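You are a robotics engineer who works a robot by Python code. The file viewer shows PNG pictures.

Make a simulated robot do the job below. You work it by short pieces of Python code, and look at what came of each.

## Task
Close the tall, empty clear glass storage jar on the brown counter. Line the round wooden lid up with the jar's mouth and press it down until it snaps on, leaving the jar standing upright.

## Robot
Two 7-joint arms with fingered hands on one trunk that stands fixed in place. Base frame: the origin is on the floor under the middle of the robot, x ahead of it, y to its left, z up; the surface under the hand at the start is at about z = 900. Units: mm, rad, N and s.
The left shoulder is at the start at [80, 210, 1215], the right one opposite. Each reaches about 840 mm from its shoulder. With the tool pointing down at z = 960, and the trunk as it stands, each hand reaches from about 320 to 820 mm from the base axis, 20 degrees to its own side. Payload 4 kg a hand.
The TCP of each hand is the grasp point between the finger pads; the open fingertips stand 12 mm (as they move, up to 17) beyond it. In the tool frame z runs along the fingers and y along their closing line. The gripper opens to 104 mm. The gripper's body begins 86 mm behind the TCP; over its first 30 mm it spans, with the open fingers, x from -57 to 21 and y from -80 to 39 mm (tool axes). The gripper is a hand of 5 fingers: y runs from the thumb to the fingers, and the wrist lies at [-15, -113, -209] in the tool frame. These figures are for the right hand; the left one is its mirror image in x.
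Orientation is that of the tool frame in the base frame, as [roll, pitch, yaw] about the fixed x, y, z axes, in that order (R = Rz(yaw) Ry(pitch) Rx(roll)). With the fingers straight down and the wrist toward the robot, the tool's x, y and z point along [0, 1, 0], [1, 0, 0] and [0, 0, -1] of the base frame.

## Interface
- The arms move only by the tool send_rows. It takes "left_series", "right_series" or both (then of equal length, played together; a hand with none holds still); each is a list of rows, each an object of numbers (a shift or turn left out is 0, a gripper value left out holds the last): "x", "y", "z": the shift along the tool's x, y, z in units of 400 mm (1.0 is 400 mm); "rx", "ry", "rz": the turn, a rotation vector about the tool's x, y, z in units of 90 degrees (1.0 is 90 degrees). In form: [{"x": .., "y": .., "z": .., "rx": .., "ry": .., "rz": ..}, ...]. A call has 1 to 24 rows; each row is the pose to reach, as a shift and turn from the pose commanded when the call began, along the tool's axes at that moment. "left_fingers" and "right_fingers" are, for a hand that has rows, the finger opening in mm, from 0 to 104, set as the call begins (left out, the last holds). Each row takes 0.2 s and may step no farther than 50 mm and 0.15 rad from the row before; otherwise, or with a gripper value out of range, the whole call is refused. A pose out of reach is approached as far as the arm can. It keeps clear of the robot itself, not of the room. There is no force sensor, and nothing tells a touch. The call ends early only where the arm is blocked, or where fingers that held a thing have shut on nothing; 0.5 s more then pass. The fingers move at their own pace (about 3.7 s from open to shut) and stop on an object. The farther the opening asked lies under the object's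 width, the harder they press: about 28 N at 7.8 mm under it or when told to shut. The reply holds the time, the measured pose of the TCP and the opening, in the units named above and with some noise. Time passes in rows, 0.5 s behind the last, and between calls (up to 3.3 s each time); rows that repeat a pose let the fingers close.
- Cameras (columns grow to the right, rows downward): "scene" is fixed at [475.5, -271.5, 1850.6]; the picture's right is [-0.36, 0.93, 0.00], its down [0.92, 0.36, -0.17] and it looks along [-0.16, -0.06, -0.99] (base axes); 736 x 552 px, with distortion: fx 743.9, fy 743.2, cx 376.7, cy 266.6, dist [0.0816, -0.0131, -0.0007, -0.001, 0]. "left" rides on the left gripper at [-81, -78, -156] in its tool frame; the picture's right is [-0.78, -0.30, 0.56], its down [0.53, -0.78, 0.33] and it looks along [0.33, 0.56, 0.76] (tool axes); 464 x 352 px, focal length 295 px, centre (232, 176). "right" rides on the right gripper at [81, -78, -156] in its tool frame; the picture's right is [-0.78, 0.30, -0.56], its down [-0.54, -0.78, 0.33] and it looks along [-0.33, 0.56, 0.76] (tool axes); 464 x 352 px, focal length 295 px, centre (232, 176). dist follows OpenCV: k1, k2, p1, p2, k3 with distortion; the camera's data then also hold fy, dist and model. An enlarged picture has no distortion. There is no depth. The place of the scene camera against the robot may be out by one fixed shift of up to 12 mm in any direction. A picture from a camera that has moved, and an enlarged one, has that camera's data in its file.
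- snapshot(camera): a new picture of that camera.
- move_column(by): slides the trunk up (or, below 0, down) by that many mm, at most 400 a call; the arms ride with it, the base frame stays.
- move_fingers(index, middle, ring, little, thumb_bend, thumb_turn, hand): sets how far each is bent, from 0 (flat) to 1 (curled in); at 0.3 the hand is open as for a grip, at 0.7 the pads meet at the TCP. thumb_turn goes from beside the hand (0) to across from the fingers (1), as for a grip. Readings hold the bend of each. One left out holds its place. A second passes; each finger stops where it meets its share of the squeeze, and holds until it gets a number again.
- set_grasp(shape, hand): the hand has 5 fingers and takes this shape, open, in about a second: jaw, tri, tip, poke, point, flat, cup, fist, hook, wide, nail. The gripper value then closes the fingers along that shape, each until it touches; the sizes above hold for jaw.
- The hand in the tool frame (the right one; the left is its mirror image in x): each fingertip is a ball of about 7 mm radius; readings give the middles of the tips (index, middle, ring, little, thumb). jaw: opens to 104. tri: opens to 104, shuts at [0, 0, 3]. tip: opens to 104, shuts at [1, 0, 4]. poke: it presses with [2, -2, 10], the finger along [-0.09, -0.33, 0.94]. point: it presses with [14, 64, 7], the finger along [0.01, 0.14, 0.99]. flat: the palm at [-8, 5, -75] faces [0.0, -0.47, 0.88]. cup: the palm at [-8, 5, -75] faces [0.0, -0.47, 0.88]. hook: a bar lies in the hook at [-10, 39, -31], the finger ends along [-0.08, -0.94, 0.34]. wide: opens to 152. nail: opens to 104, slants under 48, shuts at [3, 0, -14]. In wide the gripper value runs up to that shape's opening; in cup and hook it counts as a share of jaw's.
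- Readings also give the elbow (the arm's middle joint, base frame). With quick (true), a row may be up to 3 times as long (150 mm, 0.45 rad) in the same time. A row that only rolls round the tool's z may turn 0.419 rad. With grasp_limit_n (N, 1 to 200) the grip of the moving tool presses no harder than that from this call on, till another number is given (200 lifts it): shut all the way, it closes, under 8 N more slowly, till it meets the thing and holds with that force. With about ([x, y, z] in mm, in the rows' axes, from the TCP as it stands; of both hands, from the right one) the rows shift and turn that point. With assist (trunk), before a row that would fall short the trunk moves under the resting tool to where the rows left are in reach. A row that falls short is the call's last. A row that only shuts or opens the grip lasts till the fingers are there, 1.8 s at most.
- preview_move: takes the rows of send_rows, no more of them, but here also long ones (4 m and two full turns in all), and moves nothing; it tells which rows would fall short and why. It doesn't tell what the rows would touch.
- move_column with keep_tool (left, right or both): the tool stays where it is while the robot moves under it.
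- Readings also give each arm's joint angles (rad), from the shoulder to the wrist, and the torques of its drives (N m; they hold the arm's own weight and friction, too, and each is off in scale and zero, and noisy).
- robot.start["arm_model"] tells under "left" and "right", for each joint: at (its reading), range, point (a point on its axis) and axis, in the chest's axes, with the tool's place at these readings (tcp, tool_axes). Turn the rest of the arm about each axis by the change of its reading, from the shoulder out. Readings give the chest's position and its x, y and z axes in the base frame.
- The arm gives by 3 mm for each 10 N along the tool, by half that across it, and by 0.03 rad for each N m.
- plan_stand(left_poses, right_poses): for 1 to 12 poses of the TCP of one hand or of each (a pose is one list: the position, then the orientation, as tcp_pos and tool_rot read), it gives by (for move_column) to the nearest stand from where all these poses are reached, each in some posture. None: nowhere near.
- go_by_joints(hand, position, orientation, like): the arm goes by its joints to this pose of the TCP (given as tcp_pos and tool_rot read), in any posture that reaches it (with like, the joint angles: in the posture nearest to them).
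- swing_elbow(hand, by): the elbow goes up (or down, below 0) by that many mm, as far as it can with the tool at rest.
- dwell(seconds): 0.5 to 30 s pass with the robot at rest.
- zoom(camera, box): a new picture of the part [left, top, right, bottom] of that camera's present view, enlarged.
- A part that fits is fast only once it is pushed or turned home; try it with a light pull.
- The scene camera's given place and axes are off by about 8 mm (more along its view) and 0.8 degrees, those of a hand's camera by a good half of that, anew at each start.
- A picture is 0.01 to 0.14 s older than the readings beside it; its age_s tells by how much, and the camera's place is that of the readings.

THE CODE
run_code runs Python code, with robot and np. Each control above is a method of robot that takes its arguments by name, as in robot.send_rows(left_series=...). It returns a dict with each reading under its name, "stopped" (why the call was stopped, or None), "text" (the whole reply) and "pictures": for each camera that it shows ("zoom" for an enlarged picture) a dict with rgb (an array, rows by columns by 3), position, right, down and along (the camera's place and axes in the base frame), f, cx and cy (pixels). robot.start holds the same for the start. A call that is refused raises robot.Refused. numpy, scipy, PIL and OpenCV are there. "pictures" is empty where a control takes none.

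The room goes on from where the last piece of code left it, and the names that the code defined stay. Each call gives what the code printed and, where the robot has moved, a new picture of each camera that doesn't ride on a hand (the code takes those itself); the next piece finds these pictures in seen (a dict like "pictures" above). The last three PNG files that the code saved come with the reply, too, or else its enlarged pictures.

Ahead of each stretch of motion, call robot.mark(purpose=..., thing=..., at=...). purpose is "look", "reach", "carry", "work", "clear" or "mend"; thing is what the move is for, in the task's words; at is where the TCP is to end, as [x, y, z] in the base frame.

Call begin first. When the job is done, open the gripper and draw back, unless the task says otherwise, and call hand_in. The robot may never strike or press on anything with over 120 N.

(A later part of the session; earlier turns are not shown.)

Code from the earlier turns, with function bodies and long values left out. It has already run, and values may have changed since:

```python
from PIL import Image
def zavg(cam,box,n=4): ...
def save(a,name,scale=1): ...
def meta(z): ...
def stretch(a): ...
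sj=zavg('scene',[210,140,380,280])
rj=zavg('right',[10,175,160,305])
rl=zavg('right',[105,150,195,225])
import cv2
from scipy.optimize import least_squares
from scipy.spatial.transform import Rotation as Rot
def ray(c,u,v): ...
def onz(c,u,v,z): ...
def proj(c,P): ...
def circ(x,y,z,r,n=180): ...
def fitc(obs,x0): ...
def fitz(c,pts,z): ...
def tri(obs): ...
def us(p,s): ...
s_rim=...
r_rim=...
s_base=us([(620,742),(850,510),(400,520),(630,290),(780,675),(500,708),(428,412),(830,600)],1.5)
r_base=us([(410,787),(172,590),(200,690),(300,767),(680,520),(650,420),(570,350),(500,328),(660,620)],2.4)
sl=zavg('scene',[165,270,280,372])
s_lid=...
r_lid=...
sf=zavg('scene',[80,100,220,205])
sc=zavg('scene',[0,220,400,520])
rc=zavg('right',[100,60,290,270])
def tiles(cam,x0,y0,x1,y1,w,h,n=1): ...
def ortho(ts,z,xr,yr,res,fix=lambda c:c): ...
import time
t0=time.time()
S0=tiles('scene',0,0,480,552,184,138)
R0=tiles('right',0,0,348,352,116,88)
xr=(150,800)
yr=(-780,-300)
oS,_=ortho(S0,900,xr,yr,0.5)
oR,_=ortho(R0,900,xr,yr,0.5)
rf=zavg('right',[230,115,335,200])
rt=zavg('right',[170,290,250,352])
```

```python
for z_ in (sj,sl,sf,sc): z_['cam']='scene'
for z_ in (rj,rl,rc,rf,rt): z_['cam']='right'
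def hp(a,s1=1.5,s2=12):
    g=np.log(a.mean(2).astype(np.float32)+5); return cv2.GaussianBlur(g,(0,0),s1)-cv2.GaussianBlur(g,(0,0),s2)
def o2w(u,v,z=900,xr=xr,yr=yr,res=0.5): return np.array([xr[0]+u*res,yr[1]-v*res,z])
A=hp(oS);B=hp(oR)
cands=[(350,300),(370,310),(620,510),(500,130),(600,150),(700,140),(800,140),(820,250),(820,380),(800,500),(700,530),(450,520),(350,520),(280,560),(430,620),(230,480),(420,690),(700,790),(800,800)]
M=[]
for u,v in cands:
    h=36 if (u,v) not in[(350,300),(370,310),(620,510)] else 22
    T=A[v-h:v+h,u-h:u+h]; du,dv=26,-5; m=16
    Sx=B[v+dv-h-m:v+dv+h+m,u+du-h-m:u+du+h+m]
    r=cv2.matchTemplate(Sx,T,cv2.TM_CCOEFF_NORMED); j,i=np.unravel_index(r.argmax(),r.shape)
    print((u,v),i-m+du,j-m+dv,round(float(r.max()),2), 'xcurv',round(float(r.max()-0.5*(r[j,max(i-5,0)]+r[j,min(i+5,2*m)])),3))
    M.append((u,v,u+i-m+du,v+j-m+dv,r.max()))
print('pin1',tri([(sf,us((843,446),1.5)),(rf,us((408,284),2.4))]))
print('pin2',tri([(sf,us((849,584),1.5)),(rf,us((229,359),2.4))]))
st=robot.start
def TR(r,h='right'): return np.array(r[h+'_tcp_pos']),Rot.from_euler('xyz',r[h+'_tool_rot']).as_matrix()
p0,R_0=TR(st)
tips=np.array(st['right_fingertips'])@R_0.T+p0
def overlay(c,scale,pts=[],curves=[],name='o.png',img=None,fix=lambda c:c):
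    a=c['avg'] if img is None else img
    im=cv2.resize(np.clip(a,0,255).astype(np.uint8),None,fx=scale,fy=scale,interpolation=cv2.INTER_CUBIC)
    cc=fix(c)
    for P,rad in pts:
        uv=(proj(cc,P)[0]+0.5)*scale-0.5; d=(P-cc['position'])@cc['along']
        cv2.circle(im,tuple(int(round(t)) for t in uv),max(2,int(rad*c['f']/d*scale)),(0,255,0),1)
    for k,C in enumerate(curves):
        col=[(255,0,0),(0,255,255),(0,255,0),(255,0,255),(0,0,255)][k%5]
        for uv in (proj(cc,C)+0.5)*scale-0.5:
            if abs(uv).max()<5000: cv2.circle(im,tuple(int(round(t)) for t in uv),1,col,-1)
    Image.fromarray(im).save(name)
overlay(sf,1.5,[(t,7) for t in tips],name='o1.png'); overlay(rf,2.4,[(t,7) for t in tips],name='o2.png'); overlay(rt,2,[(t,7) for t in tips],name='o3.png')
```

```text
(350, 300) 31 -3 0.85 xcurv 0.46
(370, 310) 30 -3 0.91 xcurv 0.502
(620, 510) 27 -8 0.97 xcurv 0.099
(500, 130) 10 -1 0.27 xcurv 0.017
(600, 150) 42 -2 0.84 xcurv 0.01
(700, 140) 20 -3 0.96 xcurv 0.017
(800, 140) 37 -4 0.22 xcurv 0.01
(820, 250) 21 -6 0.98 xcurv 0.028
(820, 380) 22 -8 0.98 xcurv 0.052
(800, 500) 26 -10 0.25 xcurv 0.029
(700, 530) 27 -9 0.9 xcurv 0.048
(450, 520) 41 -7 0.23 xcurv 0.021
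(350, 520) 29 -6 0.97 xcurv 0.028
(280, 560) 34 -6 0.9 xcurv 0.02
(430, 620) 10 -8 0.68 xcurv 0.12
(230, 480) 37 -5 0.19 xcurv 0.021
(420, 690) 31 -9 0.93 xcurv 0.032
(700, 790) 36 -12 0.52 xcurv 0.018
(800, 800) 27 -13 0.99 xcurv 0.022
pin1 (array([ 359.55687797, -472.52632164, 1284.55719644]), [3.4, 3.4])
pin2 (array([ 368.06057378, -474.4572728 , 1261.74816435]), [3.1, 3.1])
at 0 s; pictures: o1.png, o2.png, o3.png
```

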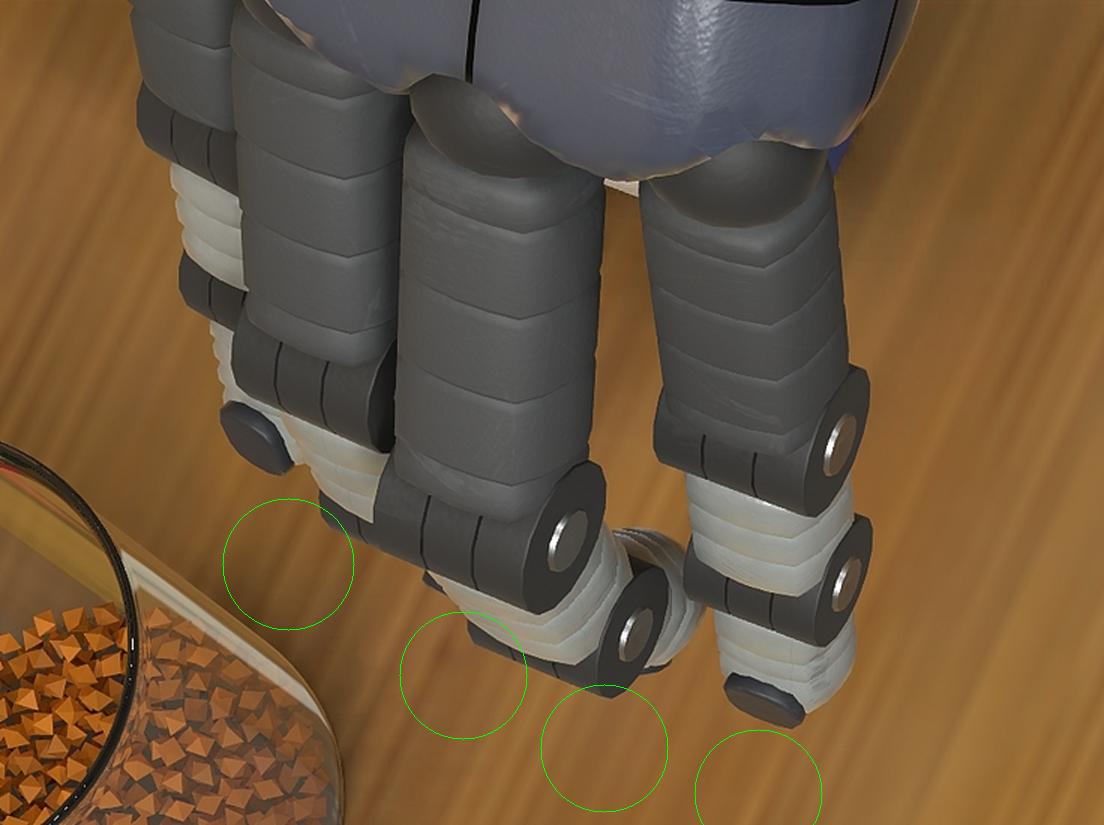

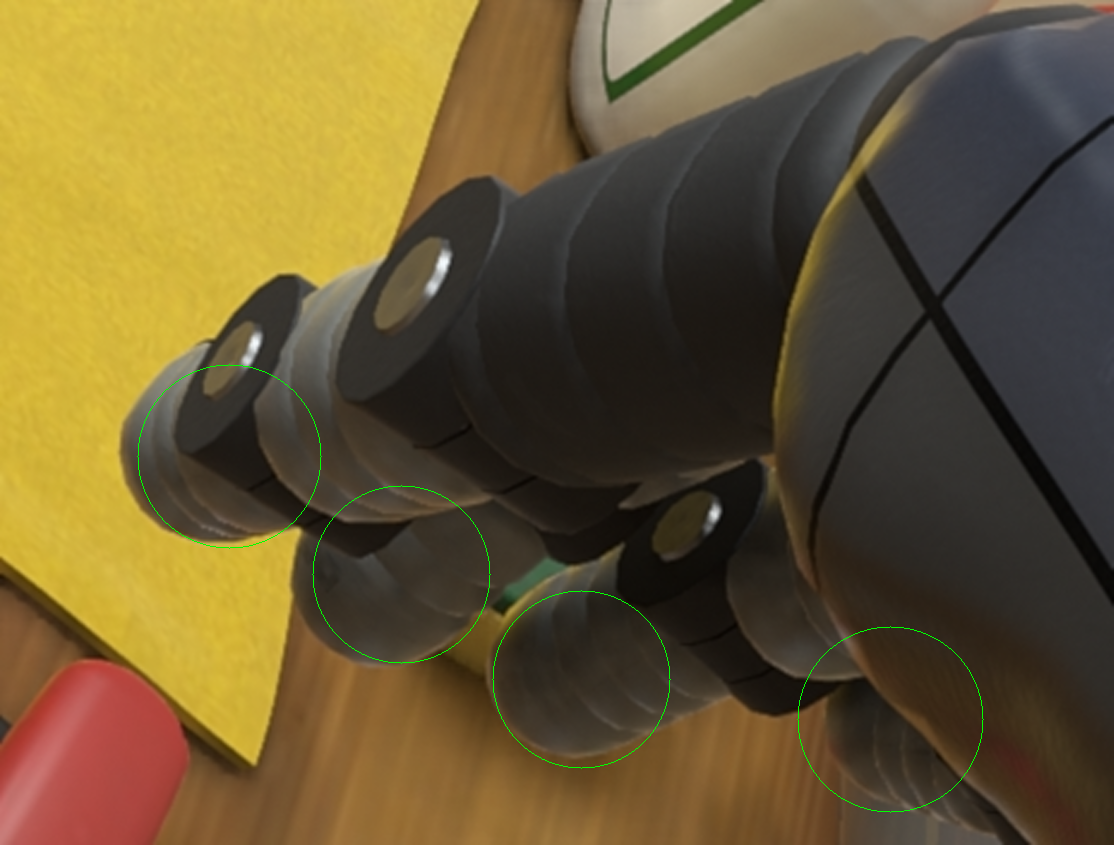

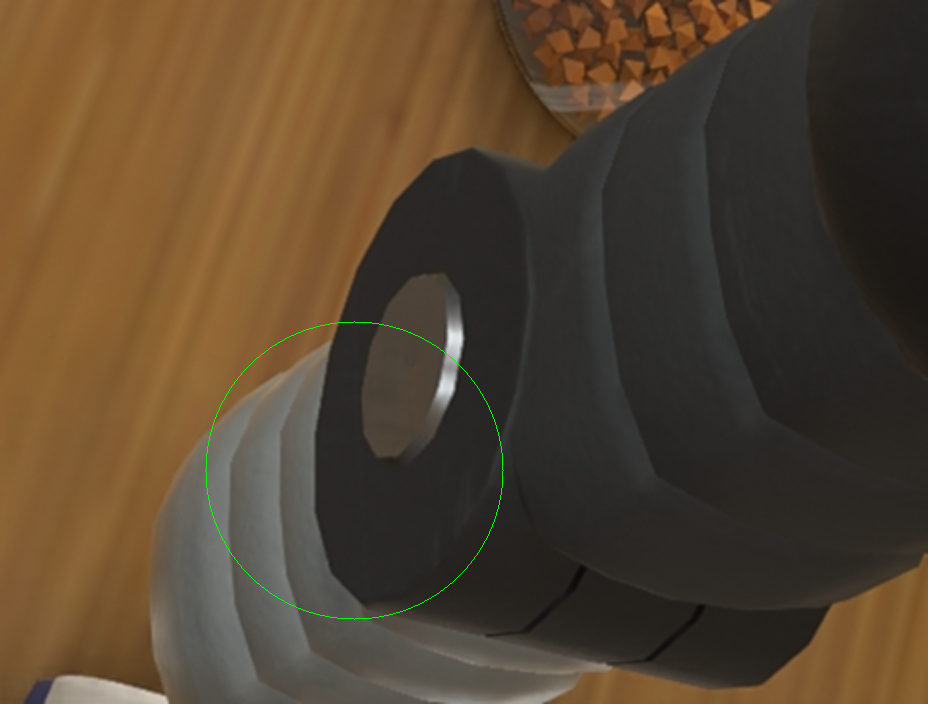

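```python
CAL={'scene':np.zeros(6),'right':np.zeros(6)}
def fixw(c,q):
    Rm=np.stack([c['right'],c['down'],c['along']],1)
    R2=Rm@Rot.from_rotvec(q[3:]).as_matrix()
    d={k:c[k] for k in('f','cx','cy')}; d.update(position=np.array(c['position'])+Rm@q[:3],right=R2[:,0],down=R2[:,1],along=R2[:,2]); return d
def fix(c): return fixw(c,CAL[c['cam']])
def vobs(c,P): return (c,proj(c,P)[0])
plane=[]
for u,v,u2,v2,s in M:
    if s>0.84: plane.append([vobs(sj,o2w(u,v)),vobs(rj,o2w(u2,v2))])
free=[[(sf,us((843,446),1.5)),(rf,us((408,284),2.4))],[(sf,us((849,584),1.5)),(rf,us((229,359),2.4))],
      [vobs(sj,o2w(897,114)),vobs(rj,o2w(921,109))],[vobs(sj,o2w(875,779)),vobs(rj,o2w(907,767))]]
known=[(sf,us((792,655),1.5),tips[0]),(sf,us((640,603),1.5),tips[1]),(rf,us((212,450),2.4),tips[0]),(rf,us((380,577),2.4),tips[1]),(rf,us((575,666),2.4),tips[2])]
def perp(c,uv,P):
    d=(P-c['position'])@c['along']; return (proj(c,P)[0]-uv)*d/c['f']
def resBA(x):
    cal={'scene':x[:6],'right':x[6:12]}; F=lambda c:fixw(c,cal[c['cam']])
    zt=x[12]; jx,jy,jz,jr,lx,ly,lz,lr=x[13:21]
    o=[x[:3]/9,x[3:6]/0.01,x[6:9]/3,x[9:12]/0.006,[(zt-900)/8]]
    for ob in plane:
        P=[onz(F(c),*uv,zt) for c,uv in ob]; o.append((P[0]-P[1])[:2]/np.array([1.0,0.4]))
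    for ob in free:
        ob2=[(F(c),uv) for c,uv in ob]; P,_=tri(ob2)
        for c,uv in ob2:o.append(perp(c,uv,P)/0.3)
    for c,uv,P in known:o.append(perp(F(c),uv,P)/1.2)
    for c,pts,q in[(sj,s_rim,(jx,jy,jz,jr)),(rj,r_rim,(jx,jy,jz,jr)),(sl,s_lid,(lx,ly,lz,lr)),(rl,r_lid,(lx,ly,lz,lr)),(sj,s_base,(jx,jy,zt+2,x[21])),(rj,r_base,(jx,jy,zt+2,x[21]))]:
        cc=F(c);P=np.array([onz(cc,u,v,q[2]) for u,v in pts]); o.append((np.hypot(P[:,0]-q[0],P[:,1]-q[1])-q[3])/0.7)
    return np.concatenate(o)
x0=np.r_[np.zeros(12),900,325,-432,1070,50,478,-483,925,50,49]
s=least_squares(resBA,x0,loss='soft_l1',x_scale=np.r_[[1]*3,[.002]*3,[1]*3,[.002]*3,[1]*10])
np.set_printoptions(precision=3,suppress=True,linewidth=160)
print(s.x); print(np.sqrt(np.diag(np.linalg.inv(s.jac.T@s.jac)))); print(np.round(s.fun,1))
CAL['scene']=s.x[:6];CAL['right']=s.x[6:12]

def Rdown(th):
    t=np.radians(th); return np.array([[-np.sin(t),np.cos(t),0],[np.cos(t),np.sin(t),0],[0,0,-1]]).T
def row(p0,R0,p,R):
    d=R0.T@(np.array(p)-p0)/400; w=Rot.from_matrix(R0.T@R).as_rotvec()/(np.pi/2)
    return dict(zip(['x','y','z','rx','ry','rz'],[float(t) for t in np.r_[d,w]]))
for th in(-45,-70):
    pv=robot.preview_move(right_series=[row(p0,R_0,[478,-483,1100],Rdown(th)),row(p0,R_0,[478,-483,920],Rdown(th))])
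    print(pv)
```

```text
[   2.069    3.122    6.281   -0.017   -0.011   -0.004    0.295    1.239    1.843    0.005    0.006    0.007  891.949  330.185 -433.707 1060.785   51.042
  484.227 -485.764  916.817   50.736   49.757]
[2.961 2.852 7.524 0.004 0.003 0.007 1.067 1.304 2.709 0.005 0.004 0.006 5.694 1.256 1.253 3.069 0.672 2.054 1.372 5.295 0.686 0.69 ]
[ 0.2  0.3  0.7 -1.7 -1.1 -0.4  0.1  0.4  0.6  0.8  1.   1.2 -1.  -0.8 -0.2 -0.4  0.1 -0.4 -0.1  0.4  0.  -0.7 -0.5 -0.5 -0.6 -1.  -0.3  1.4  0.  -0.3  0.1
  0.5 -0.1 -0.5  0.1  0.2 -0.   0.2  0.1  0.2  0.   0.3  0.1 -1.3 -0.3 -1.3 -0.4  0.2 -0.2  0.3  0.1 -0.2 -0.2 -0.5  0.3 -0.3  0.1  0.2 -0.4 -0.7  0.6 -0.
 -0.9 -1.   1.  -0.9  0.1  0.2  0.7  0.3 -0.6  0.5  0.3  1.  -0.3  0.  -0.1 -0.4 -0.9  0.6 -0.4  1.2  0.3 -0.6  0.4 -0.6  0.5 -0.1  0.1 -0.   0.1  1.   0.7
  0.1  0.4  0.5  1.8  0.7 -1.7  0.  -0.2 -1.8 -0.1  1.5 -0.8 -2.  -0.3 -0.1 -0.2 -3.1 -0.   2.5 -0.3  0.1  0.5  0.8  2.6 -0.3 -0.4  1.  -0.3  0.8  0.3 -1.
 -1.1 -1.5 -1.7 -0.3]
{'stopped': None, 'text': 'every row is in reach\nright fingertips at the last pose, as now bent (base frame): [[523.0, -519.0, 918.0], [511.0, -532.0, 917.0], [499.0, -544.0, 921.0], [487.0, -553.0, 940.0], [435.0, -441.0, 919.0]]', 'every row is in reach': '', 'right fingertips at the last pose, as now bent (base frame)': [[523.0, -519.0, 918.0], [511.0, -532.0, 917.0], [499.0, -544.0, 921.0], [487.0, -553.0, 940.0], [435.0, -441.0, 919.0]], 'pictures': {}}
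{'stopped': None, 'text': 'every row is in reach\nright fingertips at the last pose, as now bent (base frame): [[503.0, -535.0, 918.0], [487.0, -541.0, 917.0], [471.0, -547.0, 921.0], [456.0, -550.0, 940.0], [457.0, -427.0, 919.0]]', 'every row is in reach': '', 'right fingertips at the last pose, as now bent (base frame)': [[503.0, -535.0, 918.0], [487.0, -541.0, 917.0], [471.0, -547.0, 921.0], [456.0, -550.0, 940.0], [457.0, -427.0, 919.0]], 'pictures': {}}
at 0 s; pictures: scene
```

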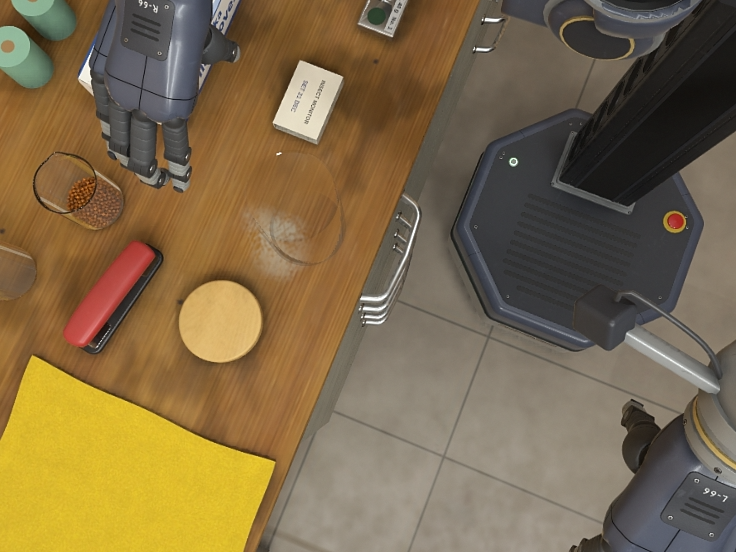

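```python
am=robot.start['arm_model']['right']
AT=np.array(am['at']);PT=np.array(am['point']);AX=np.array(am['axis']);RG=np.array(am['range'])
AX/=np.linalg.norm(AX,axis=1)[:,None]
chest0=np.array(st['chest position']); CA0=np.array(st['chest axes']).T
def fk(q,chest=chest0,CA=CA0):
    R=np.eye(3);t=np.zeros(3);pts=[];axs=[]
    for i in range(7):
        pts.append(R@PT[i]+t);axs.append(R@AX[i])
        Ri=Rot.from_rotvec(AX[i]*(q[i]-AT[i])).as_matrix()
        t=t+R@(PT[i]-Ri@PT[i]);R=R@Ri
    return CA@(R@np.array(am['tcp'])+t)+chest, CA@R@np.array(am['tool_axes']).T, np.array(pts)@CA.T+chest, np.array(axs)@CA.T
q0=np.array(st['right_joint angles']); print(fk(q0)[0],fk(q0)[2])
def ik(p,R,dz,ez,qi):
    ch=chest0+[0,0,dz]
    def r(q):
        P,Rr,pts,_=fk(q,ch); return np.r_[P-p,300*Rot.from_matrix(R.T@Rr).as_rotvec(),0.05*(pts[3][2]-ez)]
    s=least_squares(r,np.clip(qi,RG[:,0]+.01,RG[:,1]-.01),bounds=(RG[:,0],RG[:,1])); return s.x,np.linalg.norm(s.fun[:6]),fk(s.x,ch)
rimC=circ(330,-434,1061,51,72)
def segd(a,b,P):
    t=np.clip((P-a)@(b-a)/((b-a)@(b-a)),0,1); return np.linalg.norm(P-(a+t[:,None]*(b-a)),axis=1).min()
for dz in(0,150,220):
  for th in(-75,-90):
    for de in(-180,-120,-60):
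        q,e,(P,R,pts,_)=ik(np.array([484,-486,912.]),Rdown(th),dz,1215+dz+de,q0)
        print(dz,th,'err',round(e,1),'elb',pts[3].round(),'fore',round(segd(pts[3],pts[5],rimC)),'hand',round(segd(pts[5],P+R@[-15,-10,-75],rimC)),q.round(2))
print()
for dz in(0,150,220):
  for th in(-20,-45,-90):
    for de in(-120,-60):
        q,e,(P,R,pts,_)=ik(np.array([330,-434,1100.]),Rdown(th),dz,1215+dz+de,q0)
        print(dz,th,'err',round(e,1),'elb',pts[3].round(),q.round(2))
```

```text
[ 326.946 -490.412 1236.233] [[  80.548 -209.427 1284.964]
 [  80.601 -209.501 1214.963]
 [  81.535 -299.29  1209.387]
 [  74.565 -507.835 1178.503]
 [ 118.777 -493.376 1264.802]
 [ 213.162 -505.059 1445.344]
 [ 255.355 -505.183 1389.462]]
0 -75 err 0.0 elb [ 158. -438. 1035.] fore 12 hand 71 [ 1.17  0.95 -1.22  1.51  0.26 -1.7   1.33]
0 -75 err 0.0 elb [ 156. -475. 1095.] fore 45 hand 71 [ 1.22  1.17 -1.48  1.51  0.51 -1.62  1.53]
0 -75 err 0.0 elb [ 163. -492. 1155.] fore 68 hand 71 [ 1.22  1.36 -1.69  1.51  0.72 -1.5   1.69]
0 -90 err 0.0 elb [ 186. -426. 1035.] fore 4 hand 89 [ 1.04  0.96 -1.14  1.41  0.2  -1.85  1.52]
0 -90 err 0.0 elb [ 184. -465. 1095.] fore 43 hand 89 [ 1.11  1.17 -1.43  1.41  0.51 -1.77  1.74]
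0 -90 err 0.0 elb [ 191. -483. 1155.] fore 71 hand 89 [ 1.12  1.36 -1.67  1.41  0.77 -1.65  1.9 ]
150 -75 err 0.0 elb [ 152. -439. 1185.] fore 75 hand 71 [ 1.19  0.92 -1.64  1.23  0.3  -1.3   1.63]
150 -75 err 0.0 elb [ 180. -467. 1245.] fore 85 hand 71 [ 1.13  1.14 -1.92  1.23  0.54 -1.21  1.84]
150 -75 err 0.0 elb [ 219. -469. 1305.] fore 91 hand 71 [ 1.02  1.33 -2.2   1.23  0.77 -1.08  2.03]
150 -90 err 0.0 elb [ 181. -429. 1185.] fore 81 hand 89 [ 1.06  0.93 -1.56  1.12  0.33 -1.45  1.83]
150 -90 err 0.0 elb [ 207. -454. 1245.] fore 97 hand 89 [ 1.02  1.14 -1.88  1.12  0.64 -1.35  2.02]
150 -90 err 0.0 elb [ 245. -454. 1305.] fore 109 hand 89 [ 0.92  1.33 -2.19  1.12  0.94 -1.2   2.18]
220 -75 err 0.0 elb [ 176. -431. 1255.] fore 86 hand 71 [ 1.08  0.91 -1.79  1.    0.34 -1.1   1.78]
220 -75 err 0.0 elb [ 220. -447. 1315.] fore 92 hand 71 [ 0.98  1.12 -2.16  1.    0.64 -0.99  2.02]
220 -75 err 0.0 elb [ 281. -425. 1373.] fore 94 hand 71 [ 0.78  1.31 -2.57  1.    0.98 -0.81  2.24]
220 -90 err 0.0 elb [ 203. -417. 1255.] fore 100 hand 89 [ 0.95  0.92 -1.71  0.88  0.42 -1.24  1.95]
220 -90 err 0.0 elb [ 246. -430. 1315.] fore 111 hand 89 [ 0.86  1.12 -2.14  0.88  0.81 -1.11  2.15]
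220 -90 err 0.0 elb [ 299. -405. 1367.] fore 117 hand 89 [ 0.69  1.29 -2.57  0.88  1.23 -0.92  2.29]

0 -20 err 0.0 elb [  19. -478. 1095.] [ 1.74  1.2  -0.85  2.11  1.24 -1.79  0.41]
0 -20 err 0.1 elb [ -21. -483. 1142.] [ 1.87  1.36 -1.    2.11  1.36 -1.6   0.46]
0 -45 err 0.1 elb [  55. -489. 1106.] [ 1.61  1.24 -0.87  2.18  1.   -2.01  0.89]
0 -45 err 0.0 elb [  18. -497. 1155.] [ 1.73  1.41 -1.01  2.18  1.14 -1.83  0.99]
0 -90 err 0.8 elb [  77. -503. 1281.] [ 1.52  1.81 -1.31  2.06  1.32 -2.01  1.99]
0 -90 err 0.5 elb [  77. -503. 1281.] [ 1.52  1.81 -1.31  2.06  1.32 -2.01  1.99]
150 -20 err 0.6 elb [  26. -327. 1094.] [ 1.87  0.47 -1.05  2.15  0.64 -1.67 -0.08]
150 -20 err 0.8 elb [  26. -328. 1094.] [ 1.87  0.48 -1.05  2.15  0.64 -1.67 -0.08]
150 -45 err 1.2 elb [  16. -356. 1111.] [ 1.87  0.58 -1.3   2.23  0.34 -1.71  0.52]
150 -45 err 1.8 elb [  15. -359. 1113.] [ 1.87  0.59 -1.31  2.22  0.35 -1.71  0.54]
150 -90 err 0.1 elb [  72. -491. 1261.] [ 1.53  1.21 -1.61  2.09  0.64 -2.01  1.94]
150 -90 err 0.0 elb [  77. -504. 1305.] [ 1.52  1.36 -1.7   2.09  0.77 -1.91  2.07]
220 -20 err 0.1 elb [  60. -222. 1135.] [ 1.87  0.1  -0.94  2.06  0.4  -1.55 -0.44]
220 -20 err 0.1 elb [  60. -222. 1135.] [ 1.87  0.1  -0.94  2.06  0.4  -1.55 -0.44]
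220 -45 err 0.1 elb [  69. -188. 1135.] [ 1.87 -0.03 -1.08  2.13 -0.02 -1.47 -0.01]
220 -45 err 0.1 elb [  69. -187. 1135.] [ 1.87 -0.03 -1.08  2.13 -0.02 -1.47 -0.01]
220 -90 err 0.0 elb [  63. -485. 1315.] [ 1.56  1.14 -1.85  2.01  0.49 -1.83  2.03]
220 -90 err 0.0 elb [  86. -504. 1375.] [ 1.49  1.34 -1.96  2.01  0.67 -1.71  2.21]
at 0 s; pictures: none, as the robot has not moved
```

```python
CMD={'p':p0.copy(),'R':R_0.copy()}
LOG=[]
def show(r):
    p,R=TR(r)
    print('t',r['time_s'],'stop',r['stopped'],'tcp',p,'rot',r['right_tool_rot'],'w',r['right_grip_width'],'elbow',r['right_elbow'],'chest',r['chest position'])
    print(' q',r['right_joint angles'],'tau',r['right_joint torques']); print(' bend',r['right_bend'],'tips',r['right_fingertips'])
    LOG.append(r)
def send(poses,**kw):
    rows=[row(CMD['p'],CMD['R'],p,R) for p,R in poses]
    r=robot.send_rows(right_series=rows,**kw)
    CMD['p']=np.array(poses[-1][0],float);CMD['R']=poses[-1][1]
    show(r); print(' cmd',CMD['p'],'err',TR(r)[0]-CMD['p'],Rot.from_matrix(TR(r)[1]@CMD['R'].T).as_rotvec()); return r
def slerp(Ra,Rb,t): return Ra@Rot.from_rotvec(t*Rot.from_matrix(Ra.T@Rb).as_rotvec()).as_matrix()
def ease(n,k=0.6):
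    t=np.arange(1,n+1)/n; return (1-k)*t+k*(3*t*t-2*t**3)
def bez(ps,t):
    ps=[np.array(p,float) for p in ps]
    while len(ps)>1: ps=[a*(1-t)+b*t for a,b in zip(ps,ps[1:])]
    return ps[0]
robot.mark(purpose='reach',thing='round wooden lid',at=[488,-486,1030])
r=robot.move_column(by=180,keep_tool='both'); show(r)
r=robot.set_grasp(shape='wide',hand='right'); show(r)
CMD['p'],CMD['R']=TR(r)
pa=CMD['p'].copy();Ra=CMD['R'].copy()
poses=[(bez([pa,[478,-487,1200],[488,-486,1030]],t),slerp(Ra,Rdown(-90),min(1,t*1.15))) for t in ease(17)]
print(robot.preview_move(right_series=[row(pa,Ra,p,R) for p,R in poses])['text'])
```

```text
t 3.4 stop None tcp [ 328.2 -494.6 1233.8] rot [-3.14, -0.004, 1.57] w 103.8 elbow [36.2, -443.8, 1211.0] chest [3.2, -3.1, 1394.4]
 q [1.71, 0.967, -0.716, 1.852, 1.223, -1.815, -0.281] tau [-0.01, 8.76, 3.82, 0.84, 0.37, 0.68, 0.03]
 bend [0.3, 0.3, 0.3, 0.3, 0.3, 0.97] tips [[6.0, 58.5, 3.2], [-12.0, 59.9, 4.0], [-28.0, 58.6, -0.1], [-42.4, 57.0, -19.0], [0.2, -59.1, 2.4]]
t 4.3 stop None tcp [ 328.2 -494.7 1234. ] rot [-3.14, -0.004, 1.57] w 150.9 elbow [36.2, -443.8, 1211.0] chest [3.2, -3.2, 1394.4]
 q [1.71, 0.967, -0.716, 1.852, 1.223, -1.815, -0.281] tau [0.28, 8.38, 3.63, 1.05, 0.29, 0.81, -0.03]
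 bend [0.14, 0.17, 0.14, 0.04, 0.0, 1.0] tips [[5.5, 82.3, -14.2], [-11.1, 82.0, -11.6], [-28.9, 82.3, -15.1], [-45.1, 74.4, -34.6], [2.3, -82.7, -15.7]]
every row is in reach
right fingertips at the last pose, as now bent (base frame): [[494.0, -566.0, 1046.0], [477.0, -566.0, 1044.0], [460.0, -566.0, 1047.0], [442.0, -558.0, 1066.0], [490.0, -401.0, 1046.0]]
at 4 s; pictures: scene
```

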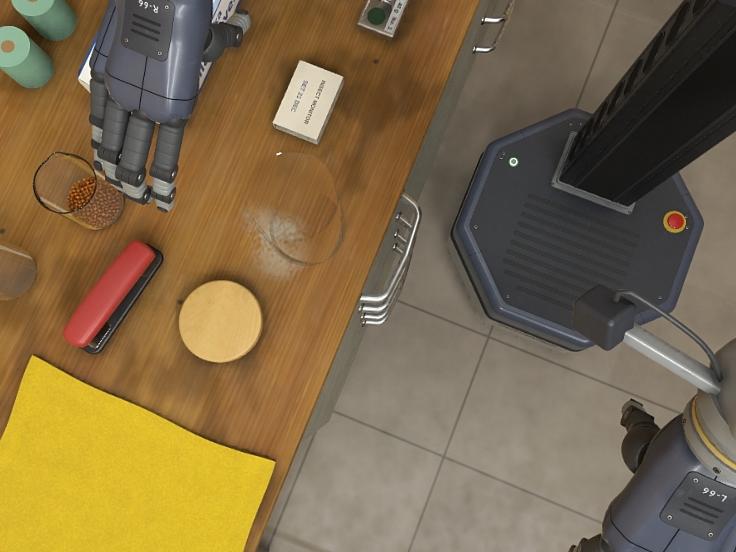

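```python
r=send(poses,right_fingers=128)
r1=r
R1=tiles('right',0,0,464,352,155,118)
f1=robot.snapshot(camera='right')['pictures']['right']; f1['avg']=f1['rgb'].astype(float); f1['cam']='right'
overlay(f1,2.4,curves=[circ(330.2,-433.7,1061,51),circ(330.2,-433.7,892,50),circ(484.2,-485.8,917,50.7)],name='f1.png',fix=fix)
oR1,_=ortho(R1,892,xr,yr,0.5,fix); save(oR1,'oR1.png')
```

```text
t 8.8 stop None tcp [ 488.1 -484.4 1030.4] rot [3.14, 0.004, 0.006] w 128.3 elbow [178.8, -382.4, 1171.1] chest [3.6, -1.1, 1394.9]
 q [0.977, 0.764, -1.012, 1.332, -0.019, -1.726, 1.466] tau [0.72, 9.05, 2.7, 3.47, -1.02, 0.11, -0.06]
 bend [0.24, 0.23, 0.22, 0.14, 0.0, 1.0] tips [[6.0, 69.3, -4.6], [-10.9, 71.6, -3.4], [-29.2, 72.0, -7.2], [-43.7, 68.4, -27.3], [-0.2, -72.6, -4.2]]
 cmd [ 488. -486. 1030.] err [0.1 1.6 0.4] [-0.002  0.004  0.006]
at 9 s; pictures: scene, f1.png, oR1.png
```

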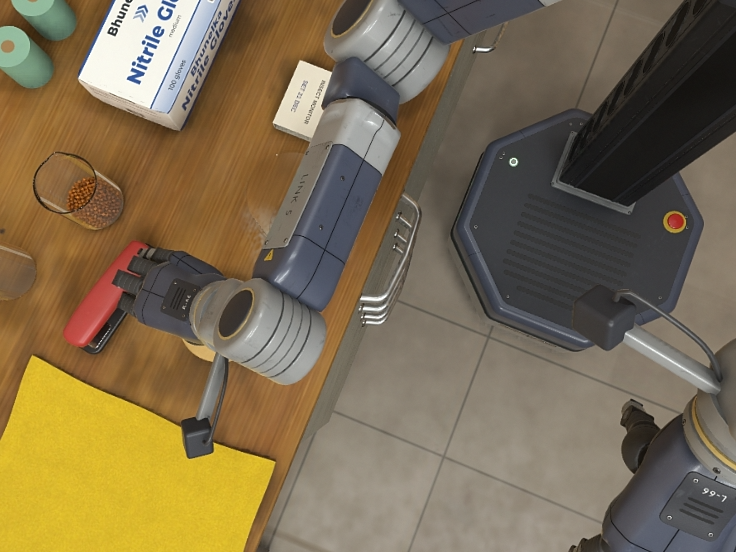

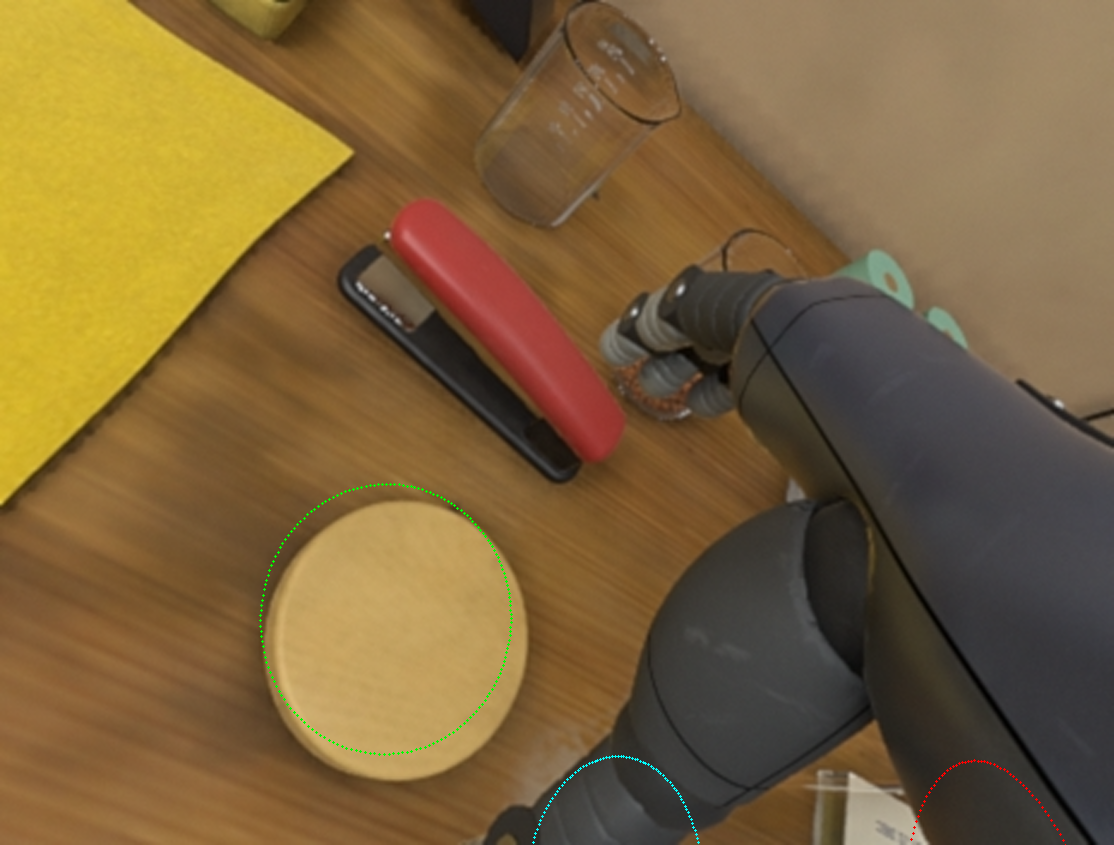

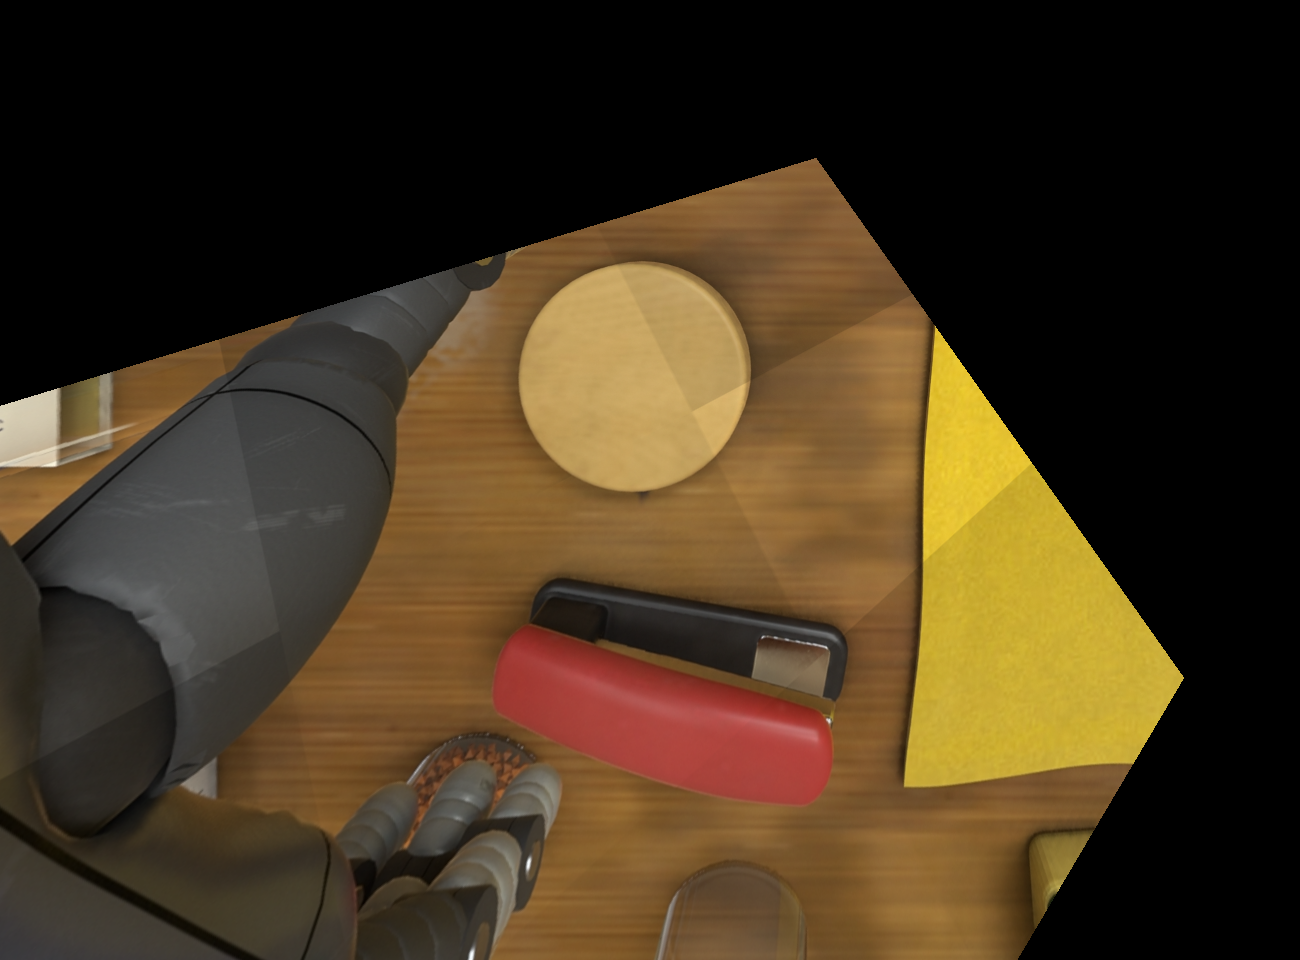

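```python
def hpt(ts):
    out=[]
    for t in ts:
        d=dict(t); g=np.log(t['avg'].mean(2).astype(np.float32)+5); d['avg']=np.repeat((g-cv2.GaussianBlur(g,(0,0),14))[...,None],3,2); out.append(d)
    return out
S0h,R0h,R1h=hpt(S0),hpt(R0),hpt(R1)
def woodmask(o):
    hsv=cv2.cvtColor(np.clip(o,0,255).astype(np.uint8),cv2.COLOR_RGB2HSV)
    return (hsv[...,0]>9)&(hsv[...,0]<21)&(hsv[...,1]>45)&(hsv[...,2]>60)
def pmatch(T1,T1h,T2,T2h,z,excl,h=30,m=26,step=40,thr=0.85):
    o1,v1=ortho(T1,z,xr,yr,0.5,fix);o2,v2=ortho(T2,z,xr,yr,0.5,fix)
    A=cv2.GaussianBlur(ortho(T1h,z,xr,yr,0.5,fix)[0][...,0].astype(np.float32),(0,0),1.3);B=cv2.GaussianBlur(ortho(T2h,z,xr,yr,0.5,fix)[0][...,0].astype(np.float32),(0,0),1.3)
    A-=cv2.GaussianBlur(A,(0,0),6);B-=cv2.GaussianBlur(B,(0,0),6)
    ok=woodmask(o1)&woodmask(o2); out=[]
    for v in range(60,900,step):
        for u in range(60,1240,step):
            if ok[v-h-8:v+h+8,u-h-8:u+h+8].mean()<0.97: continue
            P=o2w(u,v,z)
            if any(np.hypot(P[0]-e[0],P[1]-e[1])<e[2] for e in excl) or P[1]>-360: continue
            r=cv2.matchTemplate(B[v-h-m:v+h+m,u-h-m:u+h+m],A[v-h:v+h,u-h:u+h],cv2.TM_CCOEFF_NORMED); j,i=np.unravel_index(r.argmax(),r.shape)
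            if r.max()<thr or not(4<i<2*m-4 and 0<j<2*m): continue
            cur=r[j,i]-0.5*(r[j,i-4]+r[j,i+4])
            dj=0.5*(r[j-1,i]-r[j+1,i])/(r[j-1,i]-2*r[j,i]+r[j+1,i]); di=0.5*(r[j,i-1]-r[j,i+1])/(r[j,i-1]-2*r[j,i]+r[j,i+1])
            P2=o2w(u+i+di-m,v+j+dj-m,z)
            sx=np.clip(0.5*np.sqrt((1-r.max())/max(cur,1e-3)),0.25,3)
            out.append(([(T1[0],proj(fix(T1[0]),P)[0]),(T2[0],proj(fix(T2[0]),P2)[0])],sx))
    return out
ex=[(478,-484,88)]
PM=[pmatch(S0,S0h,R0,R0h,895,ex),pmatch(S0,S0h,R1,R1h,895,ex),pmatch(R0,R0h,R1,R1h,895,ex)]
print([len(p) for p in PM])
rl1=zavg('right',[95,200,235,335]); rl1['cam']='right'; save(rl1['avg'],'rl1.png',2.4)
rc1=zavg('right',[120,40,180,85]); rc1['cam']='right'
cc1=(R1[0],proj(fix(R1[0]),o2w(905,786.5,892))[0])
print(meta(rl1))
```

```text
[115, 35, 40]
{'position': array([ 568.9, -404.2, 1185.5]), 'right': array([-0.773, -0.299,  0.56 ]), 'down': array([-0.54 ,  0.773, -0.332]), 'along': array([-0.333, -0.559, -0.759]), 'f': 769.6, 'cx': 406.7, 'cy': -62.6, 'age_s': 0.039, 'cam': 'right'}
at 9 s; pictures: rl1.png
```

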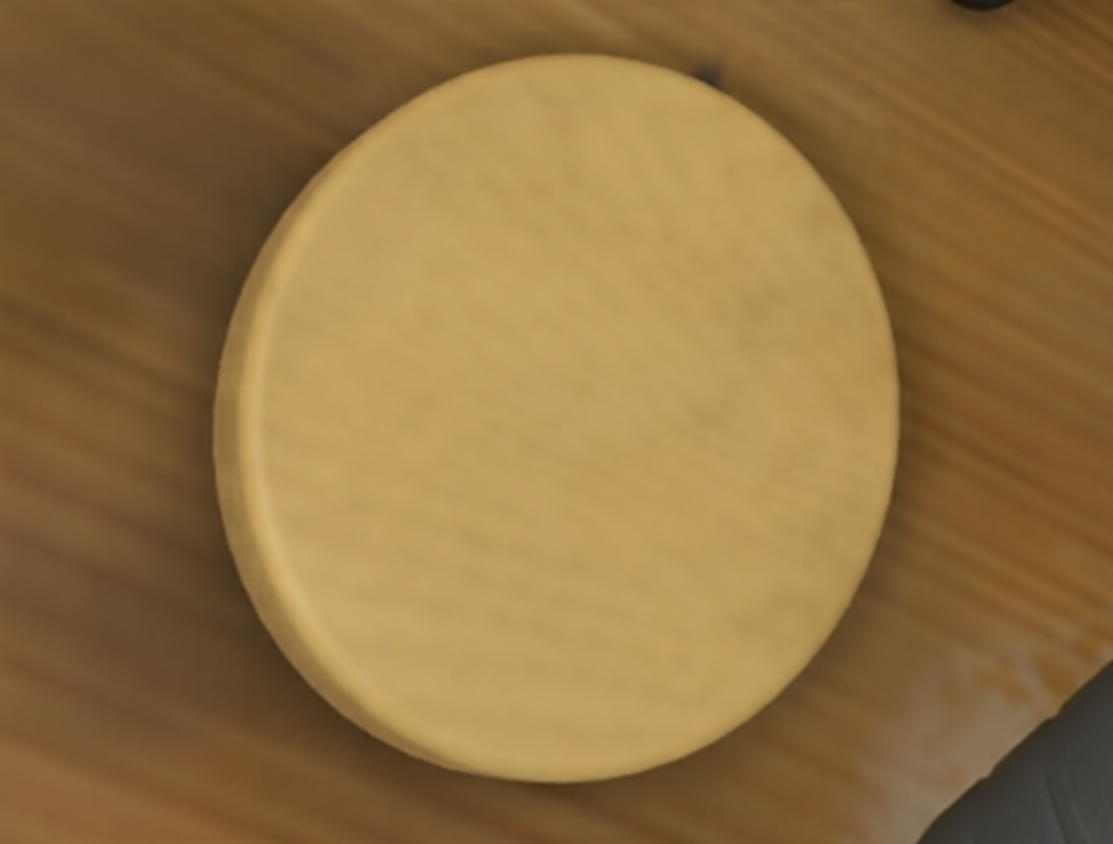

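```python
from scipy.ndimage import map_coordinates
def refine_pts(c,pts,w=4):
    g=cv2.GaussianBlur(c['avg'].astype(np.float32),(0,0),0.8).sum(2); ctr=np.mean(pts,0); out=[]
    for p in pts:
        n=(p-ctr)/np.linalg.norm(p-ctr); t=np.array([-n[1],n[0]]); s=np.arange(-w,w+.01,0.1)
        prof=np.mean([map_coordinates(g,[p[1]+s*n[1]+k*t[1],p[0]+s*n[0]+k*t[0]],order=3) for k in(-2,0,2)],0)
        out.append(p+n*s[np.argmin(np.gradient(prof))])
    return np.array(out)
sil_s=refine_pts(sl,us([(540,80),(199,425),(230,280),(330,155),(430,100),(240,590),(330,685),(430,732),(545,747),(660,726),(760,664),(840,556),(876,410),(850,285),(790,193),(680,111)],1.5),2)
sil_r=refine_pts(rl,us([(440,91),(560,117),(660,195),(722,292),(740,380),(715,500),(640,580),(570,621),(470,637),(370,620),(280,566),(205,470),(178,350),(200,250),(250,200),(330,117)],2),2)
sil_1=refine_pts(rl1,us([(580,54),(470,72),(380,121),(290,203),(235,315),(213,440),(235,570),(300,675),(400,750),(480,776),(560,783),(690,753),(790,683),(870,555),(900,410),(875,265),(810,158),(740,101)],2.4),2)
def silres(cc,pts,x,y,zt_,zb_,r):
    o=[]
    for u,v in pts:
        a=onz(cc,u,v,zt_)[:2];b=onz(cc,u,v,zb_)[:2];P=np.array([x,y])
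        t=np.clip((P-a)@(b-a)/((b-a)@(b-a)),0,1); o.append(np.linalg.norm(a+t*(b-a)-P)-r)
    return np.array(o)
for t in R0+[rj,rl,rc,rf,rt]: t['pose']=0
for t in R1+[rl1,rc1,f1]: t['pose']=1
free[3]=free[3][:2]+[cc1]
def fixp(c,cal,pe):
    d=fixw(c,cal[c['cam']])
    if c['cam']=='right' and c.get('pose') in pe: d=fixw(d,pe[c['pose']])
    return d
def onzv(c,uv,z):
    uv=np.asarray(uv); d=c['along']+((uv[:,0]-c['cx'])/c['f'])[:,None]*c['right']+((uv[:,1]-c['cy'])/c['f'])[:,None]*c['down']
    return c['position']+d*((z-c['position'][2])/d[:,2])[:,None]
PMv=[(p[0][0][0][0],np.array([m[0][0][1] for m in p]),p[0][0][1][0],np.array([m[0][1][1] for m in p]),np.array([m[1] for m in p])) for p in PM]
def resBA2(x):
    cal={'scene':x[:6],'right':x[6:12]}; pe={0:x[23:29],1:x[29:35]}; F=lambda c:fixp(c,cal,pe)
    zt=x[12]; jx,jy,jz,jr,lx,ly,lz,lr,br,lzb=x[13:23]
    o=[x[:3]/9,x[3:6]/0.01,x[6:9]/3,x[9:12]/0.006,[(zt-900)/8]]
    for e in pe.values(): o+= [e[:3]/0.6,e[3:]/0.002]
    for ob in free:
        ob2=[(F(c),uv) for c,uv in ob]; P,_=tri(ob2)
        for c,uv in ob2:o.append(perp(c,uv,P)/0.3)
    for c,uv,P in known:o.append(perp(F(c),uv,P)/1.5)
    for c,pts in[(sl,sil_s),(rl,sil_r),(rl1,sil_1)]: o.append(silres(F(c),pts,lx,ly,lz,lzb,lr)/0.3)
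    for c,pts,q in[(sj,s_rim,(jx,jy,jz,jr)),(rj,r_rim,(jx,jy,jz,jr)),(sj,s_base,(jx,jy,zt+2,br)),(rj,r_base,(jx,jy,zt+2,br))]:
        P=onzv(F(c),pts,q[2]); o.append((np.hypot(P[:,0]-q[0],P[:,1]-q[1])-q[3])/0.7)
    for c1,u1,c2,u2,sx in PMv:
        d=onzv(F(c1),u1,zt)-onzv(F(c2),u2,zt); o+=[d[:,0]/(sx*2),d[:,1]/0.25]
    return np.concatenate(o)
x0=np.r_[s.x[:22],905,np.zeros(12)]
xs=np.r_[[1]*3,[.002]*3,[1]*3,[.002]*3,[1]*11,[1]*3,[.002]*3,[1]*3,[.002]*3]
s2=least_squares(resBA2,x0,loss='soft_l1',x_scale=xs)
print(s2.x); print(np.sqrt(np.diag(np.linalg.inv(s2.jac.T@s2.jac)))); print(np.round(s2.fun[:145],1)); print(np.std(s2.fun[145:]))
CAL['scene']=s2.x[:6];CAL['right']=s2.x[6:12]; PE={0:s2.x[23:29],1:s2.x[29:35]}
def fix(c): return fixp(c,CAL,PE)
ZT=s2.x[12]; jx,jy,jz,jr,lx,ly,lz,lr,br,lzb=s2.x[13:23]
overlay(sj,1.5,curves=[circ(jx,jy,jz,jr),circ(jx,jy,ZT,br)],name='o1.png',fix=fix,img=stretch(sj['avg']))
overlay(rj,2.4,curves=[circ(jx,jy,jz,jr),circ(jx,jy,ZT,br)],name='o2.png',fix=fix,img=stretch(rj['avg']))
overlay(rl,2.4,curves=[circ(lx,ly,lz,lr),circ(lx,ly,lzb,lr),circ(lx,ly,ZT,45)],name='o3.png',fix=fix,img=255*(rl['avg']/255)**0.7)
```

```text
[  -2.906    1.847   20.916   -0.015   -0.006   -0.009    1.515   -1.102    5.11     0.005   -0.001    0.007  903.433  330.308 -432.297 1068.574   49.663
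  479.927 -482.045  926.413   49.849   48.442  913.799    0.005    0.588   -0.053    0.       0.001   -0.       0.049   -0.72     0.162   -0.      -0.001
    0.001]
[2.202 1.871 3.775 0.002 0.002 0.005 1.002 1.335 2.019 0.003 0.002 0.004 1.815 0.929 1.25  1.808 0.349 0.865 1.199 1.752 0.253 0.343 1.834 0.58  0.899 0.584
 0.002 0.002 0.002 0.588 1.015 0.607 0.002 0.002 0.002]
[-0.3  0.2  2.3 -1.5 -0.6 -0.9  0.5 -0.4  1.7  0.8 -0.1  1.1  0.4  0.   1.  -0.1  0.2  0.4 -0.1  0.1 -1.2  0.3 -0.  -0.4  0.4 -0.1 -0.2 -0.1 -0.   0.  -0.1
  0.  -0.  -1.7 -0.3 -1.7 -0.6 -0.1 -0.8  0.1 -0.2 -0.3 -0.  -1.2 -0.  -1.7  0.3 -0.1  1.2  0.5  0.8 -0.1  1.7 -0.2 -0.3 -0.3 -0.4 -0.2  0.1 -0.2 -0.1  0.
 -0.   0.   0.   0.1  0.4  0.4  0.2 -0.1  0.6 -0.1  0.4 -0.2  0.6  0.4  0.3 -0.2  0.   0.1 -0.2 -0.4  0.4 -6.1  0.1 -0.6 -0.2  0.3  0.2  0.  -0.  -0.1  0.
  0.1  0.1  0.1 -0.1 -0.3 -0.1  0.   0.1  0.2 -0.1 -0.3 -1.  -1.2  0.5 -1.5  0.5  0.5  0.9  0.3 -0.1  0.7  0.3  0.8 -0.8 -0.1 -0.4 -0.8 -1.4  0.6 -0.3  1.5
  0.6 -0.3  0.7 -0.5  2.   0.1 -0.5  1.   0.7  1.8 -0.7 -0.2  0.9  0.2  1.2  0.5 -1.6 -1.5 -1.7 -1.8 -0.9]
0.7211306184584301
at 9 s; pictures: o1.png, o2.png, o3.png
```

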